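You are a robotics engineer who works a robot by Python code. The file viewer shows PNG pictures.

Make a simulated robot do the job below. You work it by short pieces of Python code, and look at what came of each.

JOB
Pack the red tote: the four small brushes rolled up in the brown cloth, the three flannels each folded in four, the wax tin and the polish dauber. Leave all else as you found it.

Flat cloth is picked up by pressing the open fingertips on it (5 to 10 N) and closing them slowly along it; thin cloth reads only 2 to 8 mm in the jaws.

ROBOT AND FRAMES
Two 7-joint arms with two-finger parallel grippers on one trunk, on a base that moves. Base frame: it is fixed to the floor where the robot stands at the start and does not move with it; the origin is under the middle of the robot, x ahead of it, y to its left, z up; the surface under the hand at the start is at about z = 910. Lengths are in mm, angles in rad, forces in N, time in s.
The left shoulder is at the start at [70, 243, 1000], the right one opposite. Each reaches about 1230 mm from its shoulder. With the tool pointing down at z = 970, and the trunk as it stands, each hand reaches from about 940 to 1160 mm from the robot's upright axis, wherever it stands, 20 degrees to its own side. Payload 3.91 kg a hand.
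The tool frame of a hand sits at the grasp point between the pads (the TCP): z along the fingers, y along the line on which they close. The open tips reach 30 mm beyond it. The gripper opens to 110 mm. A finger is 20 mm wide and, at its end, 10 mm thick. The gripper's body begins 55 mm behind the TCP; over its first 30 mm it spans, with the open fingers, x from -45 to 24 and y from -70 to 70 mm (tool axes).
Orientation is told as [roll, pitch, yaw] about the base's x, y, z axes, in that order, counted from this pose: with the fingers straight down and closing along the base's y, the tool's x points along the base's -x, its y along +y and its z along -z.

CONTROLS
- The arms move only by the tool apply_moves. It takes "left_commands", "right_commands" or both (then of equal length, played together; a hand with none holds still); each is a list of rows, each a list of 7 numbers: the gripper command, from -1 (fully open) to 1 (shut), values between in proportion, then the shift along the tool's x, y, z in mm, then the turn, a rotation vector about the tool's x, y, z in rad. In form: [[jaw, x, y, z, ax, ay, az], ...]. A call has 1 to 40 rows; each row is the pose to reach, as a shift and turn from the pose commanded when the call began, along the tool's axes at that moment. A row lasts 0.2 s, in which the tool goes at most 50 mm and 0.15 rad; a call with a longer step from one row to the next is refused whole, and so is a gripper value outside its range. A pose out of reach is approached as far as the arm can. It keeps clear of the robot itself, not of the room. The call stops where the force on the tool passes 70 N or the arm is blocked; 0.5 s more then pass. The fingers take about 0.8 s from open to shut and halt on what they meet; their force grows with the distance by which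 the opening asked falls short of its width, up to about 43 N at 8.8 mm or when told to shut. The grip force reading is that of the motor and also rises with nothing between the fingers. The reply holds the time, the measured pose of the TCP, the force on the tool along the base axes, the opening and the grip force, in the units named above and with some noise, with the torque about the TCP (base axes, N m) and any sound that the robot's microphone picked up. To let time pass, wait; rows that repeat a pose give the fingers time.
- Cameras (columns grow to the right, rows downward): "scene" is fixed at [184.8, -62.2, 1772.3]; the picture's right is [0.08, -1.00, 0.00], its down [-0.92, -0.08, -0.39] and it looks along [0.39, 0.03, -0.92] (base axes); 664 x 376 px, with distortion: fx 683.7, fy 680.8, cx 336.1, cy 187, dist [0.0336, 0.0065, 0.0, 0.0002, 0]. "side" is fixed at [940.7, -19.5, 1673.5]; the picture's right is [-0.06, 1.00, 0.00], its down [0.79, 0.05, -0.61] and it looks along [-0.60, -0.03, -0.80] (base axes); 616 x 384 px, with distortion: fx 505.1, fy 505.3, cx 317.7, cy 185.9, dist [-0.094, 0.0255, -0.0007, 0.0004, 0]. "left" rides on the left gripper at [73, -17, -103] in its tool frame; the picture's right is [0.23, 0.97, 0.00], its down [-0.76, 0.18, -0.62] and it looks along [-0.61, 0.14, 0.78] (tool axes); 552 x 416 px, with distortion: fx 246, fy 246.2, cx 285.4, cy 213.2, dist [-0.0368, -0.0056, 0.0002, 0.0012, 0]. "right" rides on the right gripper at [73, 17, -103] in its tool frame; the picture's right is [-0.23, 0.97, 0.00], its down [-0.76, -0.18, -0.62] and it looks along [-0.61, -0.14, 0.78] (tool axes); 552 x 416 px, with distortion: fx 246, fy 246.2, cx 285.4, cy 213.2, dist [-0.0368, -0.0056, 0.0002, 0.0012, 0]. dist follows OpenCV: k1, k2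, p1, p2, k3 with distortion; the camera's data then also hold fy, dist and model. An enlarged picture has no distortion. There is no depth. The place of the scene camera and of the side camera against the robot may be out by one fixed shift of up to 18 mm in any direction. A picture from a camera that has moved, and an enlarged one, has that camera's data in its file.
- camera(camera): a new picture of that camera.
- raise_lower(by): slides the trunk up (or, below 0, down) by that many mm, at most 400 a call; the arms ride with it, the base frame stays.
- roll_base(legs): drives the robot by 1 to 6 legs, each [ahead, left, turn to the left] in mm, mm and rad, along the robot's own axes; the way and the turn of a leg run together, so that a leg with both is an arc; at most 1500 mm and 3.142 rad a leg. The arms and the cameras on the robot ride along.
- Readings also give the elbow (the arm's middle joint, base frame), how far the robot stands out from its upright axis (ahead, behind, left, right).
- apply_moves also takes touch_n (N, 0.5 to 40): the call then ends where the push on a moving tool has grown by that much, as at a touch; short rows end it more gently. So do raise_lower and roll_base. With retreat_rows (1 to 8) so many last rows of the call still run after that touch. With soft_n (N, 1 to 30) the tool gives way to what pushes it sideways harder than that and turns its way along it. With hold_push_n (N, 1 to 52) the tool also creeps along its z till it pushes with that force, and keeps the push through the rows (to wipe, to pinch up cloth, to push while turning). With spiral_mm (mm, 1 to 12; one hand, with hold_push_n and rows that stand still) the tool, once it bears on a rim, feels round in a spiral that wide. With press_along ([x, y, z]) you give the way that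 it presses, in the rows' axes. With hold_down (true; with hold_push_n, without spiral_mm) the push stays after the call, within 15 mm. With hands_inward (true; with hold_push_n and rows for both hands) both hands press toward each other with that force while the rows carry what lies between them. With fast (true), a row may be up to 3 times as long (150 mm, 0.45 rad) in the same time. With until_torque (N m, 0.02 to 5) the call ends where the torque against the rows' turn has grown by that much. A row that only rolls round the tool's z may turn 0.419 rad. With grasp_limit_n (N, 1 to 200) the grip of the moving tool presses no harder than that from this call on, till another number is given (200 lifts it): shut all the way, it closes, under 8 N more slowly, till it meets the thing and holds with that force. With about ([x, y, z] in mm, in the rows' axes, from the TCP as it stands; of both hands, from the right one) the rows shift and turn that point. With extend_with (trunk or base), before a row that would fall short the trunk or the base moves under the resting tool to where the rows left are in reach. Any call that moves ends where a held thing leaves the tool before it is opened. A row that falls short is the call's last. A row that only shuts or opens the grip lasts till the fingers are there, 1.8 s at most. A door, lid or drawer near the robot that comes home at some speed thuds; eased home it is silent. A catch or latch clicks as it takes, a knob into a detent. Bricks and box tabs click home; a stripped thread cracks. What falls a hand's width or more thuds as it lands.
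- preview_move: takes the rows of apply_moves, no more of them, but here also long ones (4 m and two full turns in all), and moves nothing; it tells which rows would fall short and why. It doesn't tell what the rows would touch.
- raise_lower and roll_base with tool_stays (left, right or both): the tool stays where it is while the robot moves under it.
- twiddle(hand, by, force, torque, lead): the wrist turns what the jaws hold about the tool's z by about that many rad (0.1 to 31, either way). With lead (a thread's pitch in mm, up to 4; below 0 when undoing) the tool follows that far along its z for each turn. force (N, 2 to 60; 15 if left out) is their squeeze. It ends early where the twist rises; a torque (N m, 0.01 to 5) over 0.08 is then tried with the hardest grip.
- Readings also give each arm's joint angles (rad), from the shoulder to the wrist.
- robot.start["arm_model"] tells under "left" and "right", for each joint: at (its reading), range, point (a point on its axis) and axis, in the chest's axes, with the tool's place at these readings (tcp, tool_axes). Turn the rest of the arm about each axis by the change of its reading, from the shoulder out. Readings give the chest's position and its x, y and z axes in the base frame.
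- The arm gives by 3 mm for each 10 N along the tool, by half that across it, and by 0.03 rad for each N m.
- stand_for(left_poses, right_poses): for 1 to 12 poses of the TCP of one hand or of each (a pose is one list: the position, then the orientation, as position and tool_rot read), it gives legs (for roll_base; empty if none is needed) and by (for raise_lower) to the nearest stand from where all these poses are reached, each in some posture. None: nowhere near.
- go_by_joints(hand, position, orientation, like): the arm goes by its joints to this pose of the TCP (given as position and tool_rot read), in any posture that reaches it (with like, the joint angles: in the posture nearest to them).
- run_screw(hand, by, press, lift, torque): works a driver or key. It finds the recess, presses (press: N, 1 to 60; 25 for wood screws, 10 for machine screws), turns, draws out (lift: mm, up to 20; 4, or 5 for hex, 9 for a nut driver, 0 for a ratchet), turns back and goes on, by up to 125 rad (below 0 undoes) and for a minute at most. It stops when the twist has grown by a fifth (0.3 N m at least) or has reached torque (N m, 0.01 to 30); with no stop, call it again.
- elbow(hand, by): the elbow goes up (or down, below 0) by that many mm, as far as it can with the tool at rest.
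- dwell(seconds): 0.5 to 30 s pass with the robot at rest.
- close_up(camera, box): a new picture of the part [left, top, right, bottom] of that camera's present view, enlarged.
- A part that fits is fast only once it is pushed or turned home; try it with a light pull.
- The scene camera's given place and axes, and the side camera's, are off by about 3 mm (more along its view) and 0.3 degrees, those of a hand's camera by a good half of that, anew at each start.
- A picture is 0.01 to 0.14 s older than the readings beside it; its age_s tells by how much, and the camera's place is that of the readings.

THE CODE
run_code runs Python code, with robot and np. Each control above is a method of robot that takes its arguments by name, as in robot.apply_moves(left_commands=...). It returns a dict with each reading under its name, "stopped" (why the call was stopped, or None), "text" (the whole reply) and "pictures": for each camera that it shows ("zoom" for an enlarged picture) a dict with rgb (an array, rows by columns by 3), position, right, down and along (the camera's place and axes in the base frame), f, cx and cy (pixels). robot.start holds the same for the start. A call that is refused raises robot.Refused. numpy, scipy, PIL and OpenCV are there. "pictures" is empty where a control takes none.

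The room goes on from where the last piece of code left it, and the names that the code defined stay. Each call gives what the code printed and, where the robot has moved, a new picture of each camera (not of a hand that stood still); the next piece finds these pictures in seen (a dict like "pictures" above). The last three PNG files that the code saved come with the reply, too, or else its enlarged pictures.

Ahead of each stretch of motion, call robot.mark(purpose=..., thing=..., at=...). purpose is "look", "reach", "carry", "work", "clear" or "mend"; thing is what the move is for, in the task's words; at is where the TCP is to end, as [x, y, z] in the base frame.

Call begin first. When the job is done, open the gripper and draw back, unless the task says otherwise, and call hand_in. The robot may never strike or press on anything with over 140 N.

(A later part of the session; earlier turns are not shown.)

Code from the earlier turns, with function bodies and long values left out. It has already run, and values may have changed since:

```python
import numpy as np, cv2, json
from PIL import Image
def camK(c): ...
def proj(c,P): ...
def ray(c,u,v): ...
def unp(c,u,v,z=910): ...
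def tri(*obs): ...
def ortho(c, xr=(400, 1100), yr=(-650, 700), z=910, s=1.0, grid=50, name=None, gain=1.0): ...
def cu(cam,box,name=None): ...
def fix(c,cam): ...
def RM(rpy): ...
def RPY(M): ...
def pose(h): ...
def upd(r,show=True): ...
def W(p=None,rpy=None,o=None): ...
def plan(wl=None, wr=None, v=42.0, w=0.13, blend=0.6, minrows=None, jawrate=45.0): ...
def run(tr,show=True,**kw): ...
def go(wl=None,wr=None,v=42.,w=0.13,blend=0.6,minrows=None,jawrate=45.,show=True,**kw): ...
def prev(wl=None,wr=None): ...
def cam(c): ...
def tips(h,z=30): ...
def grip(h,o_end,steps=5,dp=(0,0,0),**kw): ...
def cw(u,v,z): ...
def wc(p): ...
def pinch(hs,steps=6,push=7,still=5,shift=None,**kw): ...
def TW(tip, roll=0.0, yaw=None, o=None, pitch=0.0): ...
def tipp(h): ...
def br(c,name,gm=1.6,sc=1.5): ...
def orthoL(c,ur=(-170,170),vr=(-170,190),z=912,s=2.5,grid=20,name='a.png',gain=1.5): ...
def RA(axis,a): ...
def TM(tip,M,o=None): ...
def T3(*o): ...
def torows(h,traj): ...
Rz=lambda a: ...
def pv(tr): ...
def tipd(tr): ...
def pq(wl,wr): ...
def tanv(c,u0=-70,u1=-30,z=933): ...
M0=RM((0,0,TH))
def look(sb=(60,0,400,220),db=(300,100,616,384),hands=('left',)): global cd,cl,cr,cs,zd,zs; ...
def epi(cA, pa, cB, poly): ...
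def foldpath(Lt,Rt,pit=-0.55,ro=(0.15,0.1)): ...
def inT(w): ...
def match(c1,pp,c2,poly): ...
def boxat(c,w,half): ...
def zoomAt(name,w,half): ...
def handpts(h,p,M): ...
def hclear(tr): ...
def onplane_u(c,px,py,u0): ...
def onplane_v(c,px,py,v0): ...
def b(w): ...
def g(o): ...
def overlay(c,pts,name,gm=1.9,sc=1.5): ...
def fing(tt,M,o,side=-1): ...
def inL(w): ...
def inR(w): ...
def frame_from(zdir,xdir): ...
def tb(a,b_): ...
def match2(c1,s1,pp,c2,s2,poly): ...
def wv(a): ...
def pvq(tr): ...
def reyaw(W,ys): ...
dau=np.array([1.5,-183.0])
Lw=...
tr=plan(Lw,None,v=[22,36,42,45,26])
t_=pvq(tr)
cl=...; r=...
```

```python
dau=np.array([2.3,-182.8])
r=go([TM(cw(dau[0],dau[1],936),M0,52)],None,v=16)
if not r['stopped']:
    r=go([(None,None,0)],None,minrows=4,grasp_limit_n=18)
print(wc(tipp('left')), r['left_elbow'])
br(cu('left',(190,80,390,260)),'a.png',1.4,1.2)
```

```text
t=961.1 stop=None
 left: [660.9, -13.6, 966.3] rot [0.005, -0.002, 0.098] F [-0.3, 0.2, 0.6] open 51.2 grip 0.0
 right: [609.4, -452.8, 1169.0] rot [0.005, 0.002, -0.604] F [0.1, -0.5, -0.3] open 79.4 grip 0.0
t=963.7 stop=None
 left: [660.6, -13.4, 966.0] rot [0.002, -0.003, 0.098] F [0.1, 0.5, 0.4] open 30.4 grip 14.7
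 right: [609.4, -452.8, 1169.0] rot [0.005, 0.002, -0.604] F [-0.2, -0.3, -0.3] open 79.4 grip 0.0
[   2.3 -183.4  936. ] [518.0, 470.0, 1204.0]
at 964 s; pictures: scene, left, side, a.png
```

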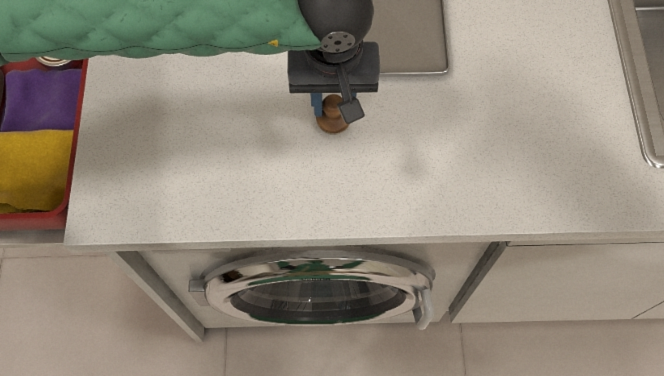

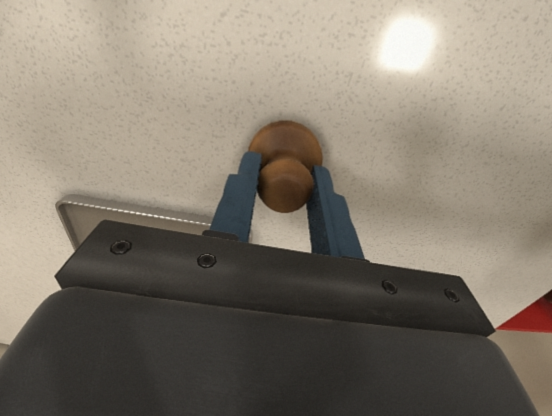

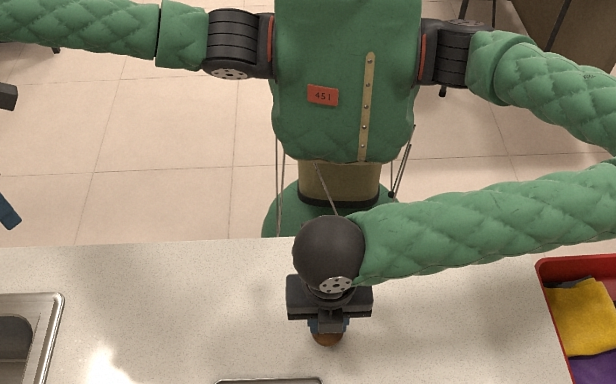

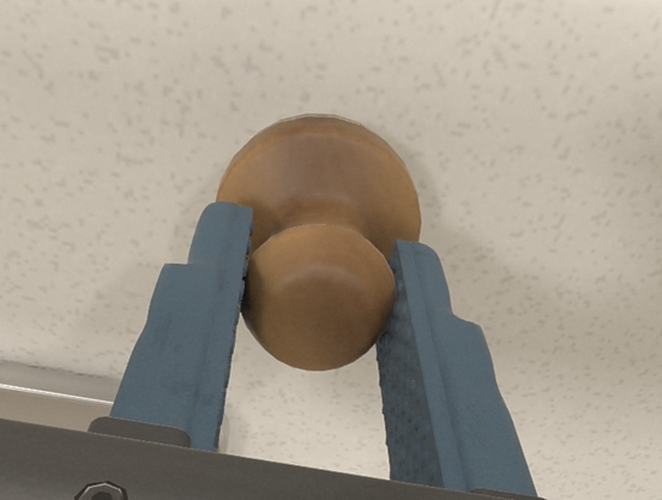

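```python
Lw=[TM(cw(3,-178,975),M0),TM(cw(8,-120,995),M0),TM(cw(88,200,990),M0),TM(cw(192,330,950),M0),TM(cw(196,333,895),M0)]
tr=plan(Lw,None,v=[24,38,44,38,24]); t_=pvq(tr); print(t_)
if 'short' not in t_:
    robot.mark(purpose='carry',thing='polish dauber',at=[float(x) for x in cw(198,333,860)])
    r=run(tr); print(r['left_elbow'])
    cl=cam('left'); orthoL(cl,(100,290),(200,440),806,3,10,'a.png',1.5); orthoL(cl,(100,290),(200,440),824,3,10,'b.png',1.5)
```

```text
every row is in reach
t=968.1 stop=None
 left: [806.5, 520.5, 923.6] rot [0.004, 0.005, 0.089] F [-0.1, 0.7, -0.2] open 30.4 grip 14.3
 right: [609.3, -451.4, 1169.6] rot [0.005, 0.002, -0.604] F [-0.4, -0.5, -0.5] open 79.4 grip 0.1
[335.0, 706.1, 1094.0]
at 968 s; pictures: scene, left, side, a.png, b.png
```

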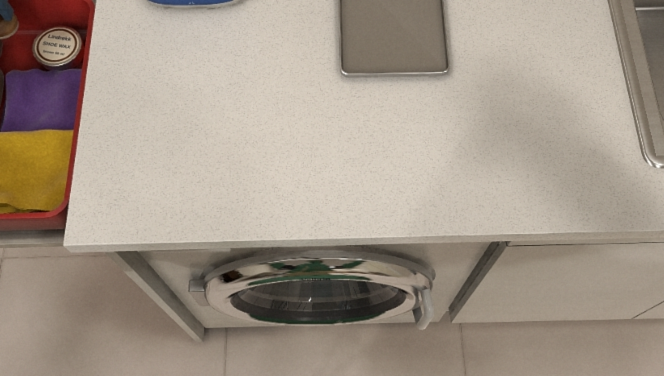

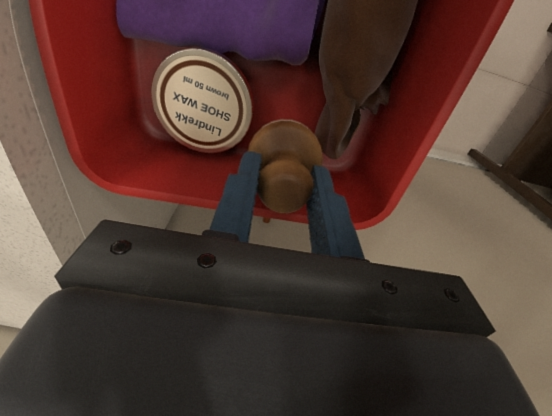

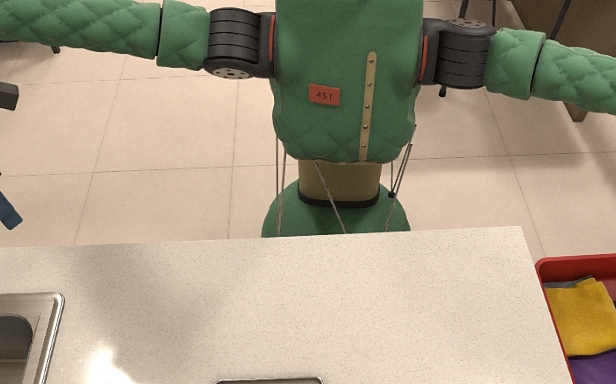

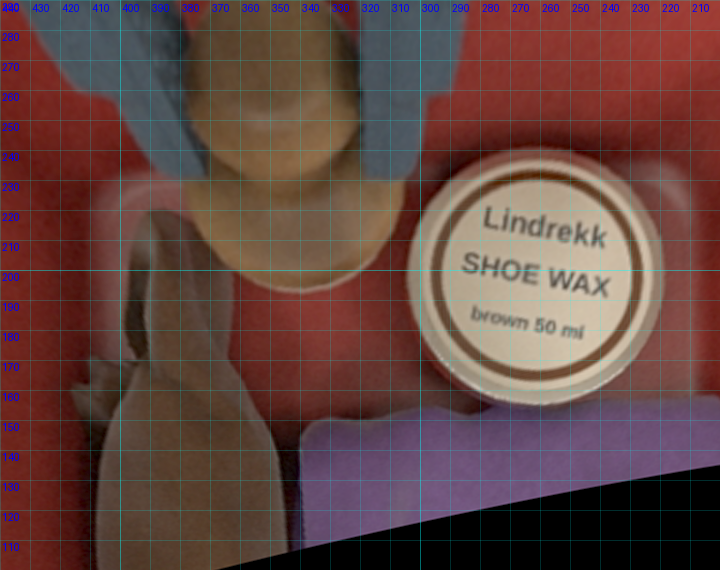

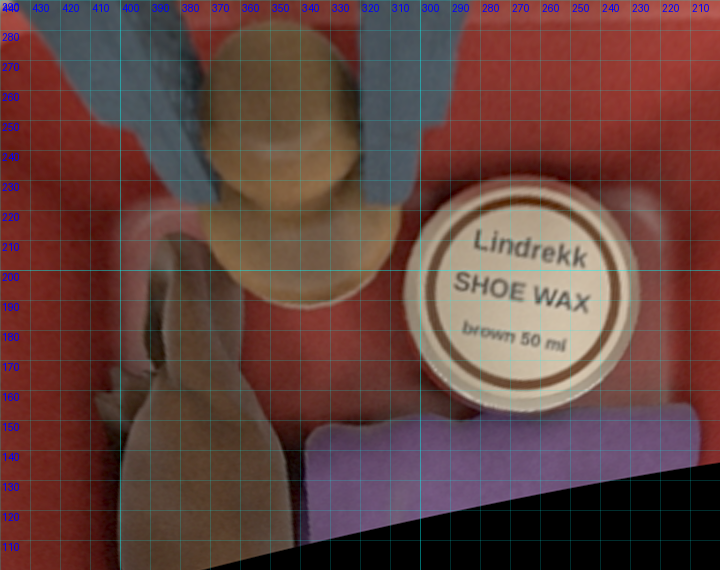

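```python
r=go([TM(cw(196,334,846),M0)],None,v=20)
if not r['stopped']:
    r=go([TM(cw(196,334,826),M0)],None,v=3.5,blend=0,touch_n=3)
print(wc(tipp('left')), r['left_ft_torque'], r['left_elbow'])
br(cu('left',(120,20,440,260)),'a.png',1.6,1.3)
br(cu('scene',(0,0,130,110)),'b.png',1.5,1.4)
```

```text
t=969.4 stop=None
 left: [804.3, 519.4, 876.8] rot [-0.005, -0.003, 0.098] F [0.0, 0.2, 0.3] open 30.4 grip 14.7
 right: [609.4, -451.3, 1169.5] rot [0.005, 0.002, -0.604] F [-0.5, -0.5, -0.7] open 79.4 grip 0.1
t=971.4 stop=stopped in row 6 (left hand): the force on the tool changed by as much as was asked; the commanded pose now lies on the row's line, as far along as the tool got
 left: [804.5, 519.7, 860.0] rot [0.0, -0.002, 0.098] F [0.0, 0.2, 0.2] open 30.4 grip 14.9
 right: [609.6, -451.3, 1169.5] rot [0.003, 0.002, -0.604] F [-0.3, -0.1, -0.4] open 79.4 grip 0.0
[196.1 333.6 830. ] [-0.04, 0.0, 0.0] [333.0, 710.0, 1075.0]
at 971 s; pictures: scene, left, side, a.png, b.png
```

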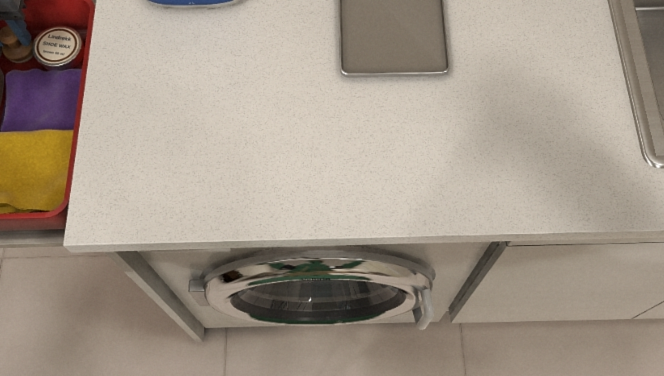

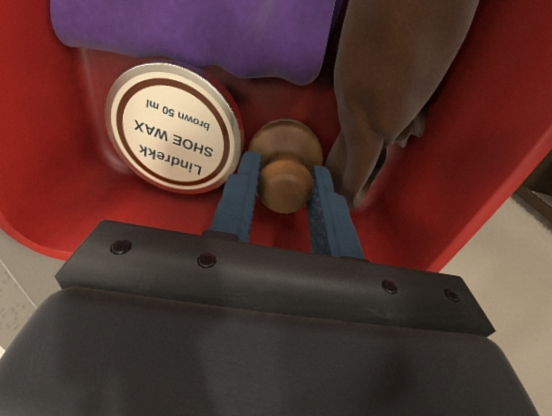

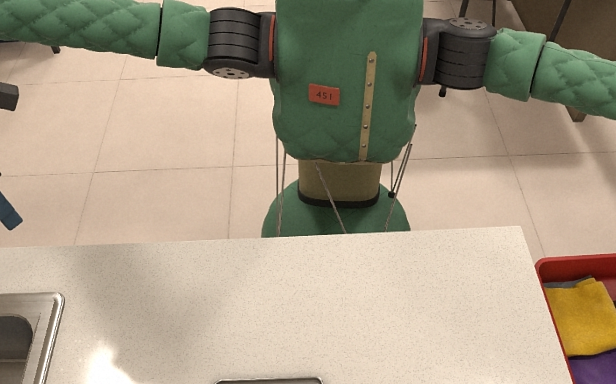

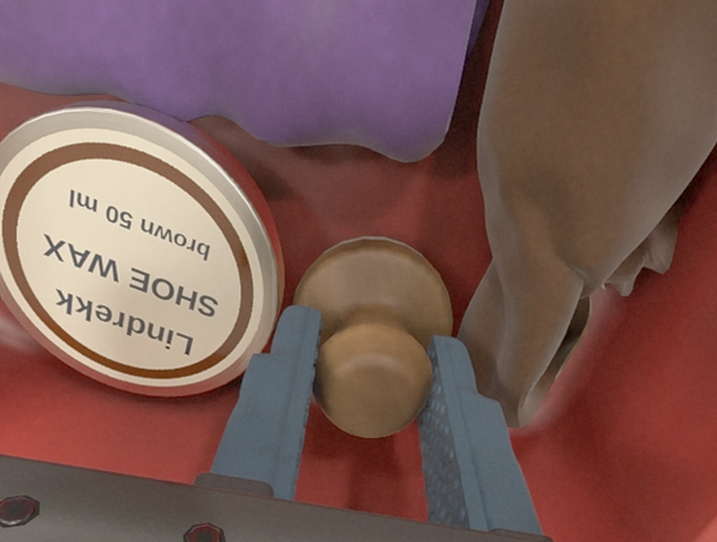

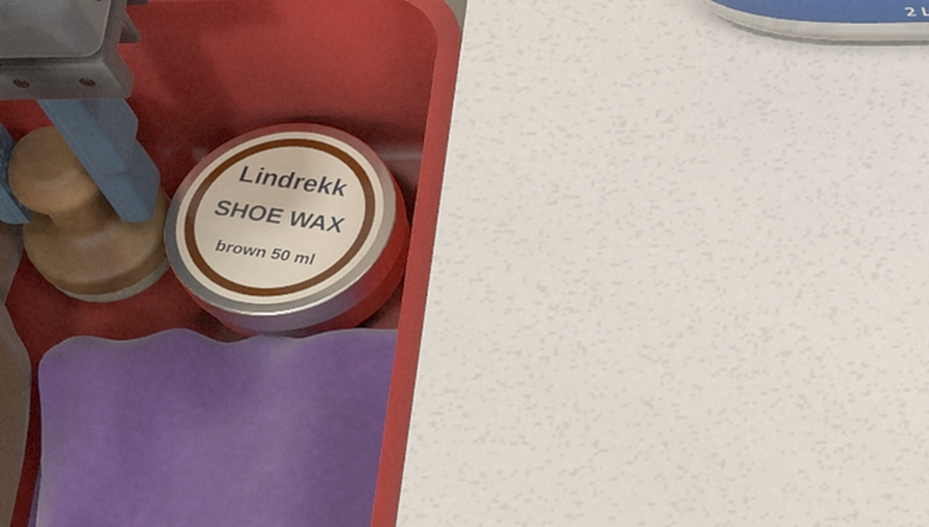

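```python
robot.mark(purpose='clear',thing='polish dauber',at=[float(x) for x in cw(70,320,1100)])
r=go([(None,None,44)],None,minrows=3)
if not r['stopped'] and r['left_opening']>40:
    Lw=[TM(cw(196,334,885),M0,44),TM(cw(170,330,970),M0,80),TM(cw(70,320,1070),M0,104)]
    tr=plan(Lw,None,v=[22,38,42]); t_=pvq(tr); print(t_)
    if 'short' not in t_:
        r=run(tr); print(r['left_elbow'])
        cl=cam('left'); orthoL(cl,(-160,290),(160,460),815,2.2,20,'a.png',1.5)
        br(cu('scene',(0,0,250,240)),'b.png',1.4,1.8)
        br(cu('left',(120,0,440,260)),'c.png',1.5,1.6)
```

```text
t=972.7 stop=None
 left: [804.4, 519.7, 859.6] rot [0.0, -0.002, 0.098] F [-0.1, 0.3, 0.5] open 44.4 grip 0.0
 right: [609.4, -451.4, 1169.5] rot [0.005, 0.002, -0.604] F [-0.2, -0.4, -0.4] open 79.4 grip 0.0
every row is in reach
t=975.4 stop=None
 left: [681.1, 495.4, 1100.3] rot [0.0, 0.0, 0.093] F [0.0, 0.1, 0.4] open 104.4 grip 0.1
 right: [609.6, -451.3, 1169.4] rot [0.003, 0.002, -0.604] F [-0.3, -0.3, -0.2] open 79.4 grip 0.1
[264.0, 732.0, 1129.0]
at 975 s; pictures: scene, left, side, a.png, b.png, c.png
```

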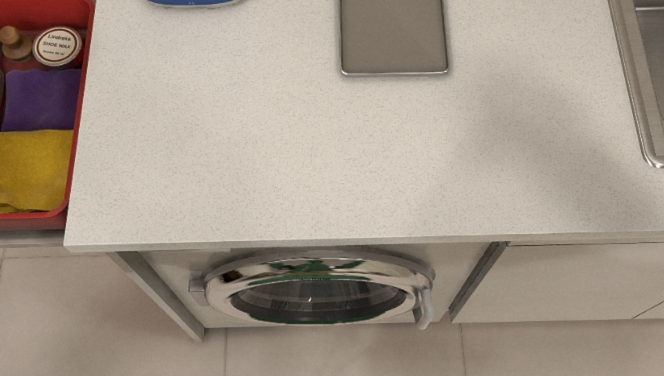

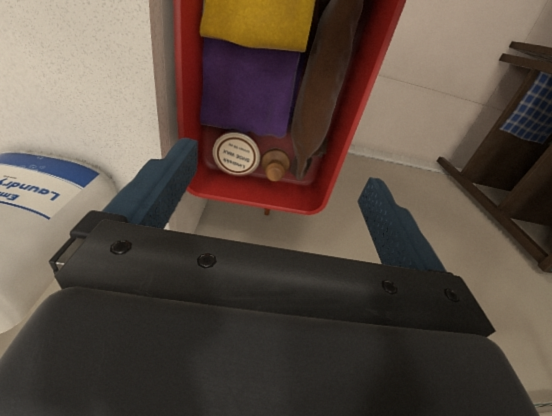

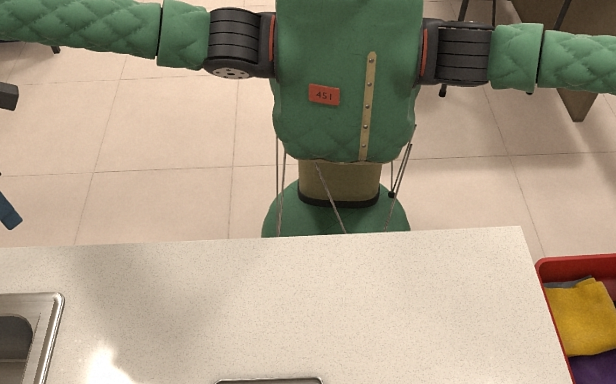

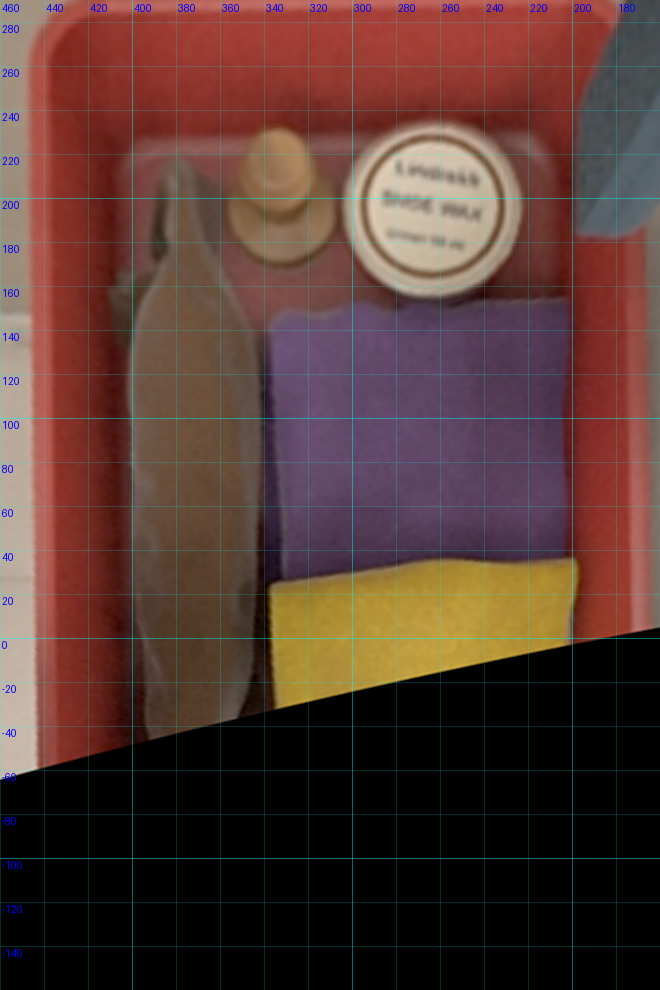

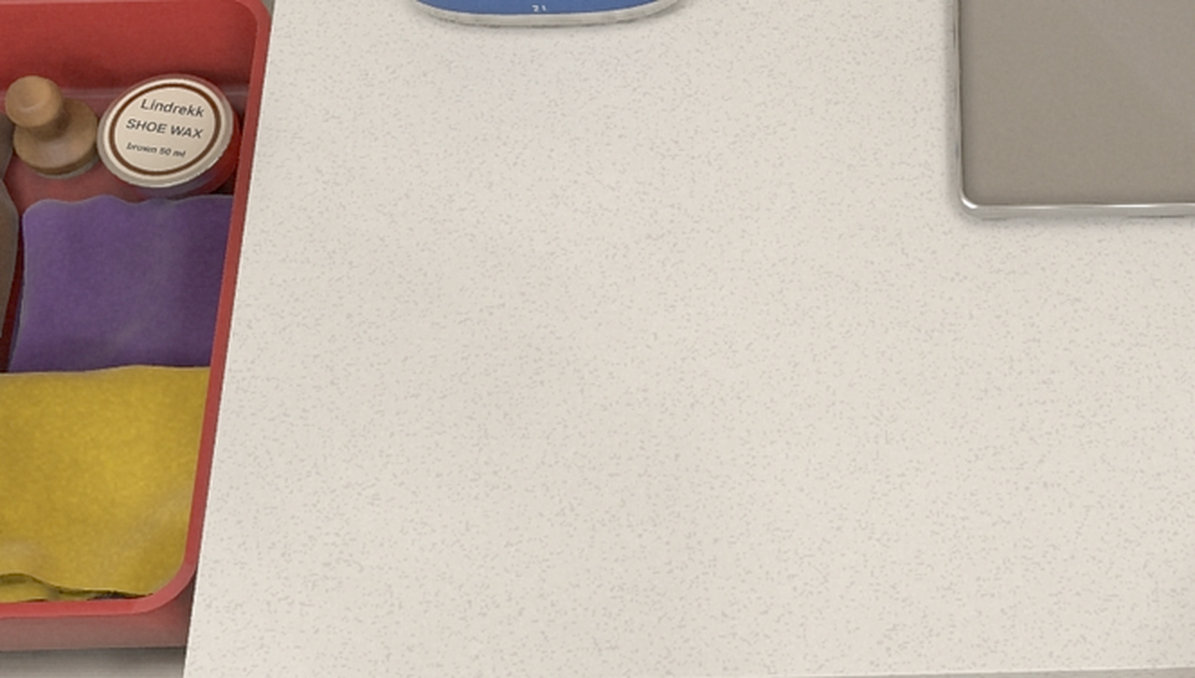

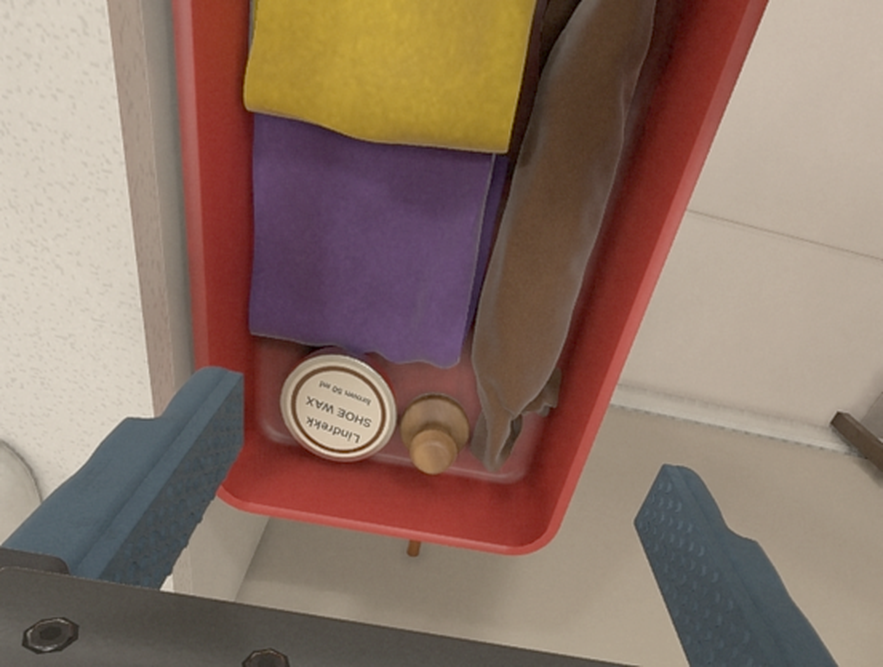

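```python
br(cu('left',(232,185,302,240)),'a.png',1.6,1.3)
P0=robot.start['pictures']; print(P0.keys())
cs=cam('scene'); cd=cam('side')
im=np.vstack([np.hstack([P0['scene']['rgb'],cs['rgb']])])
Image.fromarray(im).save('b.png')
im=np.hstack([P0['left']['rgb'],P0['right']['rgb']]); Image.fromarray(im).save('c.png')
# triangulate the stub with the earlier hand-camera pose
def handcam(p,rpy,ref):
    M=RM(rpy); c=dict(ref)
    c['position']=np.array(p)+M@np.array([73,-17,-103.]); c['right']=M@np.array([0.23,0.97,0]); c['down']=M@np.array([-0.76,0.18,-0.62]); c['along']=M@np.array([-0.61,0.14,0.78])
    return c
p_,M_=pose('left'); Rc=np.array([cl['right'],cl['down'],cl['along']]).T; Rt=M_.T@Rc; pt=M_.T@(np.array(cl['position'])-p_)
Me=RM([0.004,0.005,0.089]); ce=dict(cl); ce['position']=np.array([806.5,520.5,923.6])+Me@pt; Re=Me@Rt; ce['right'],ce['down'],ce['along']=Re[:,0],Re[:,1],Re[:,2]
print(T3((ce,266,221),(cl,267,215)))
```

```text
dict_keys(['scene', 'right', 'left', 'side'])
(array([495.4, 357.6, 589.2]), array([0.6, 0.6]))
at 975 s; pictures: a.png, b.png, c.png
```

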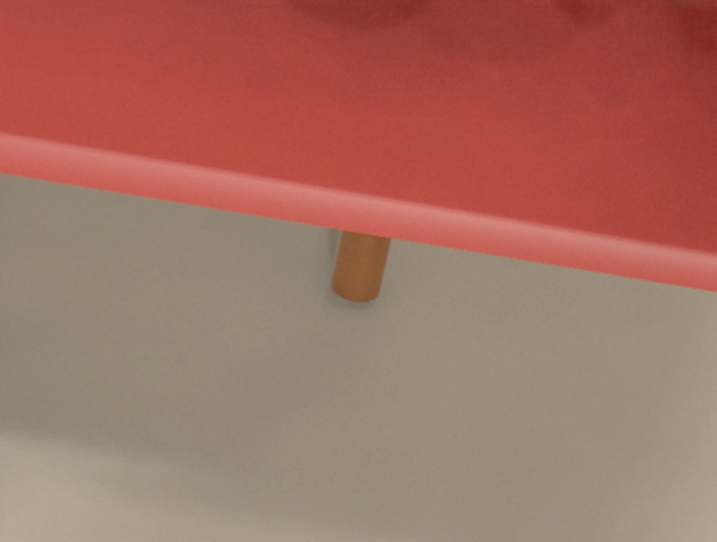

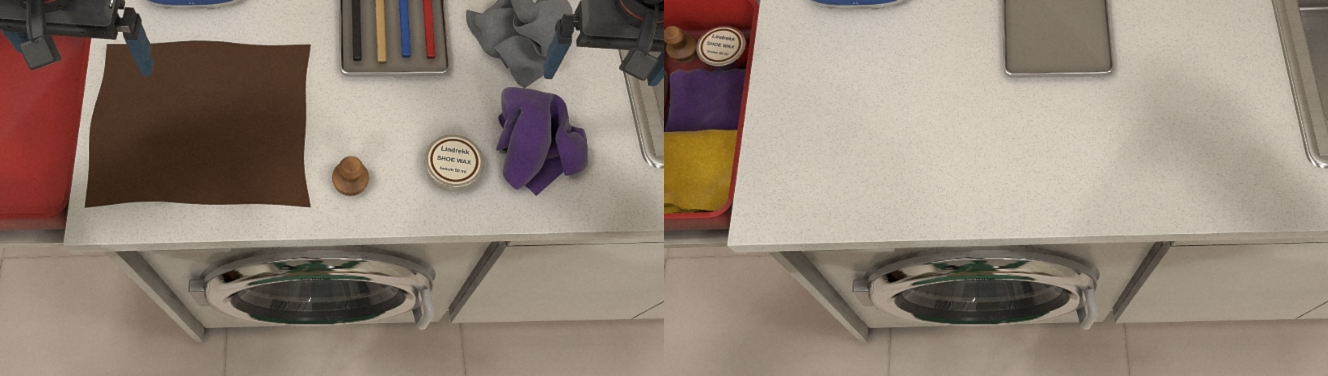

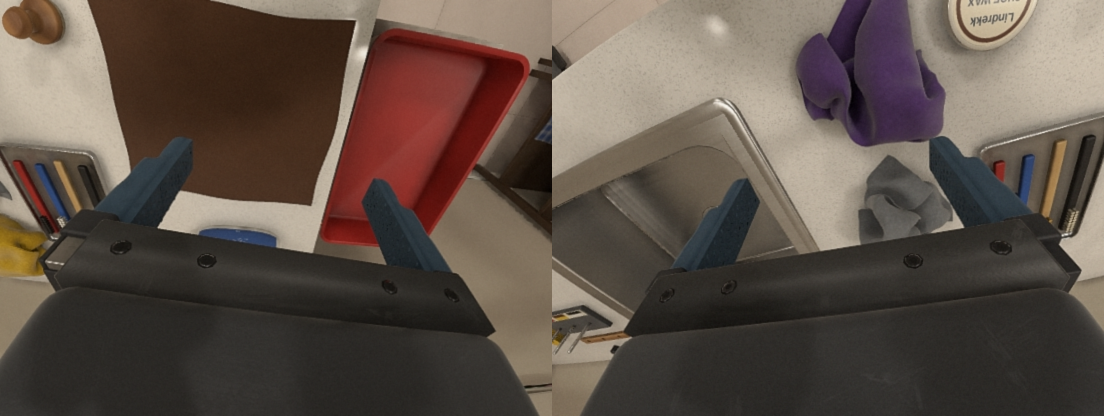

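```python
br(cu('left',(270,0,400,185)),'a.png',1.8,1.6)
br(cu('side',(510,250,616,384)),'b.png',1.4,1.4)
```

```text
at 975 s; pictures: a.png, b.png
```

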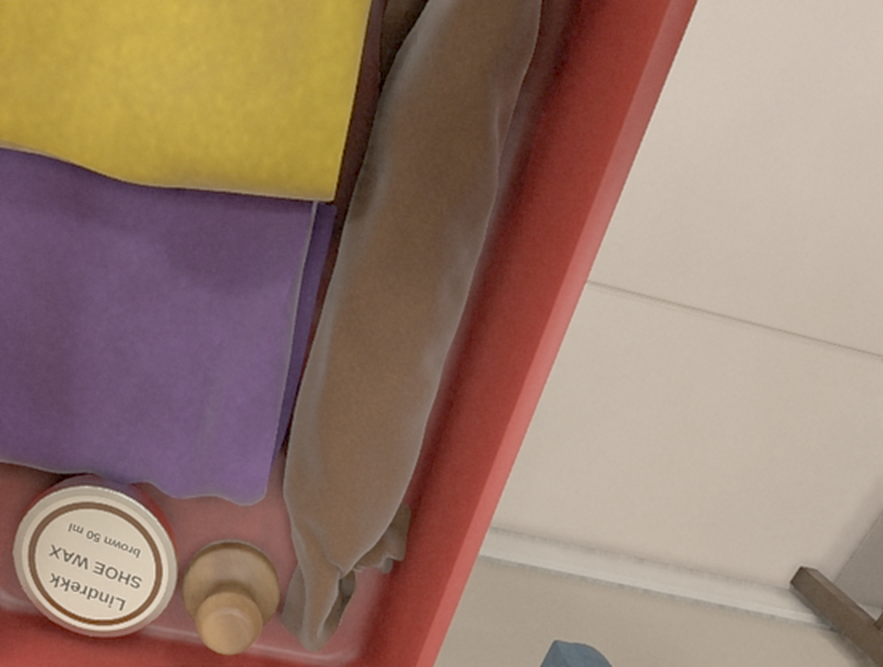

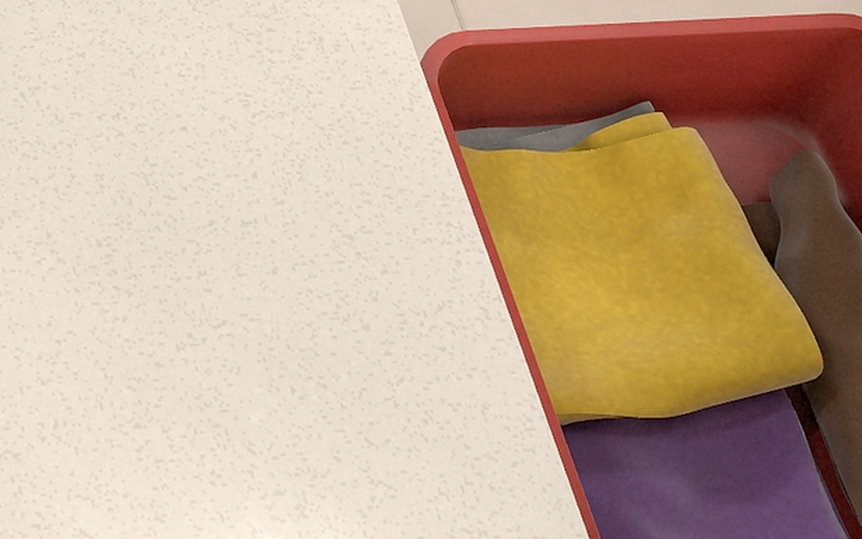

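Request:
hand_in()

```text
Handed in.
```

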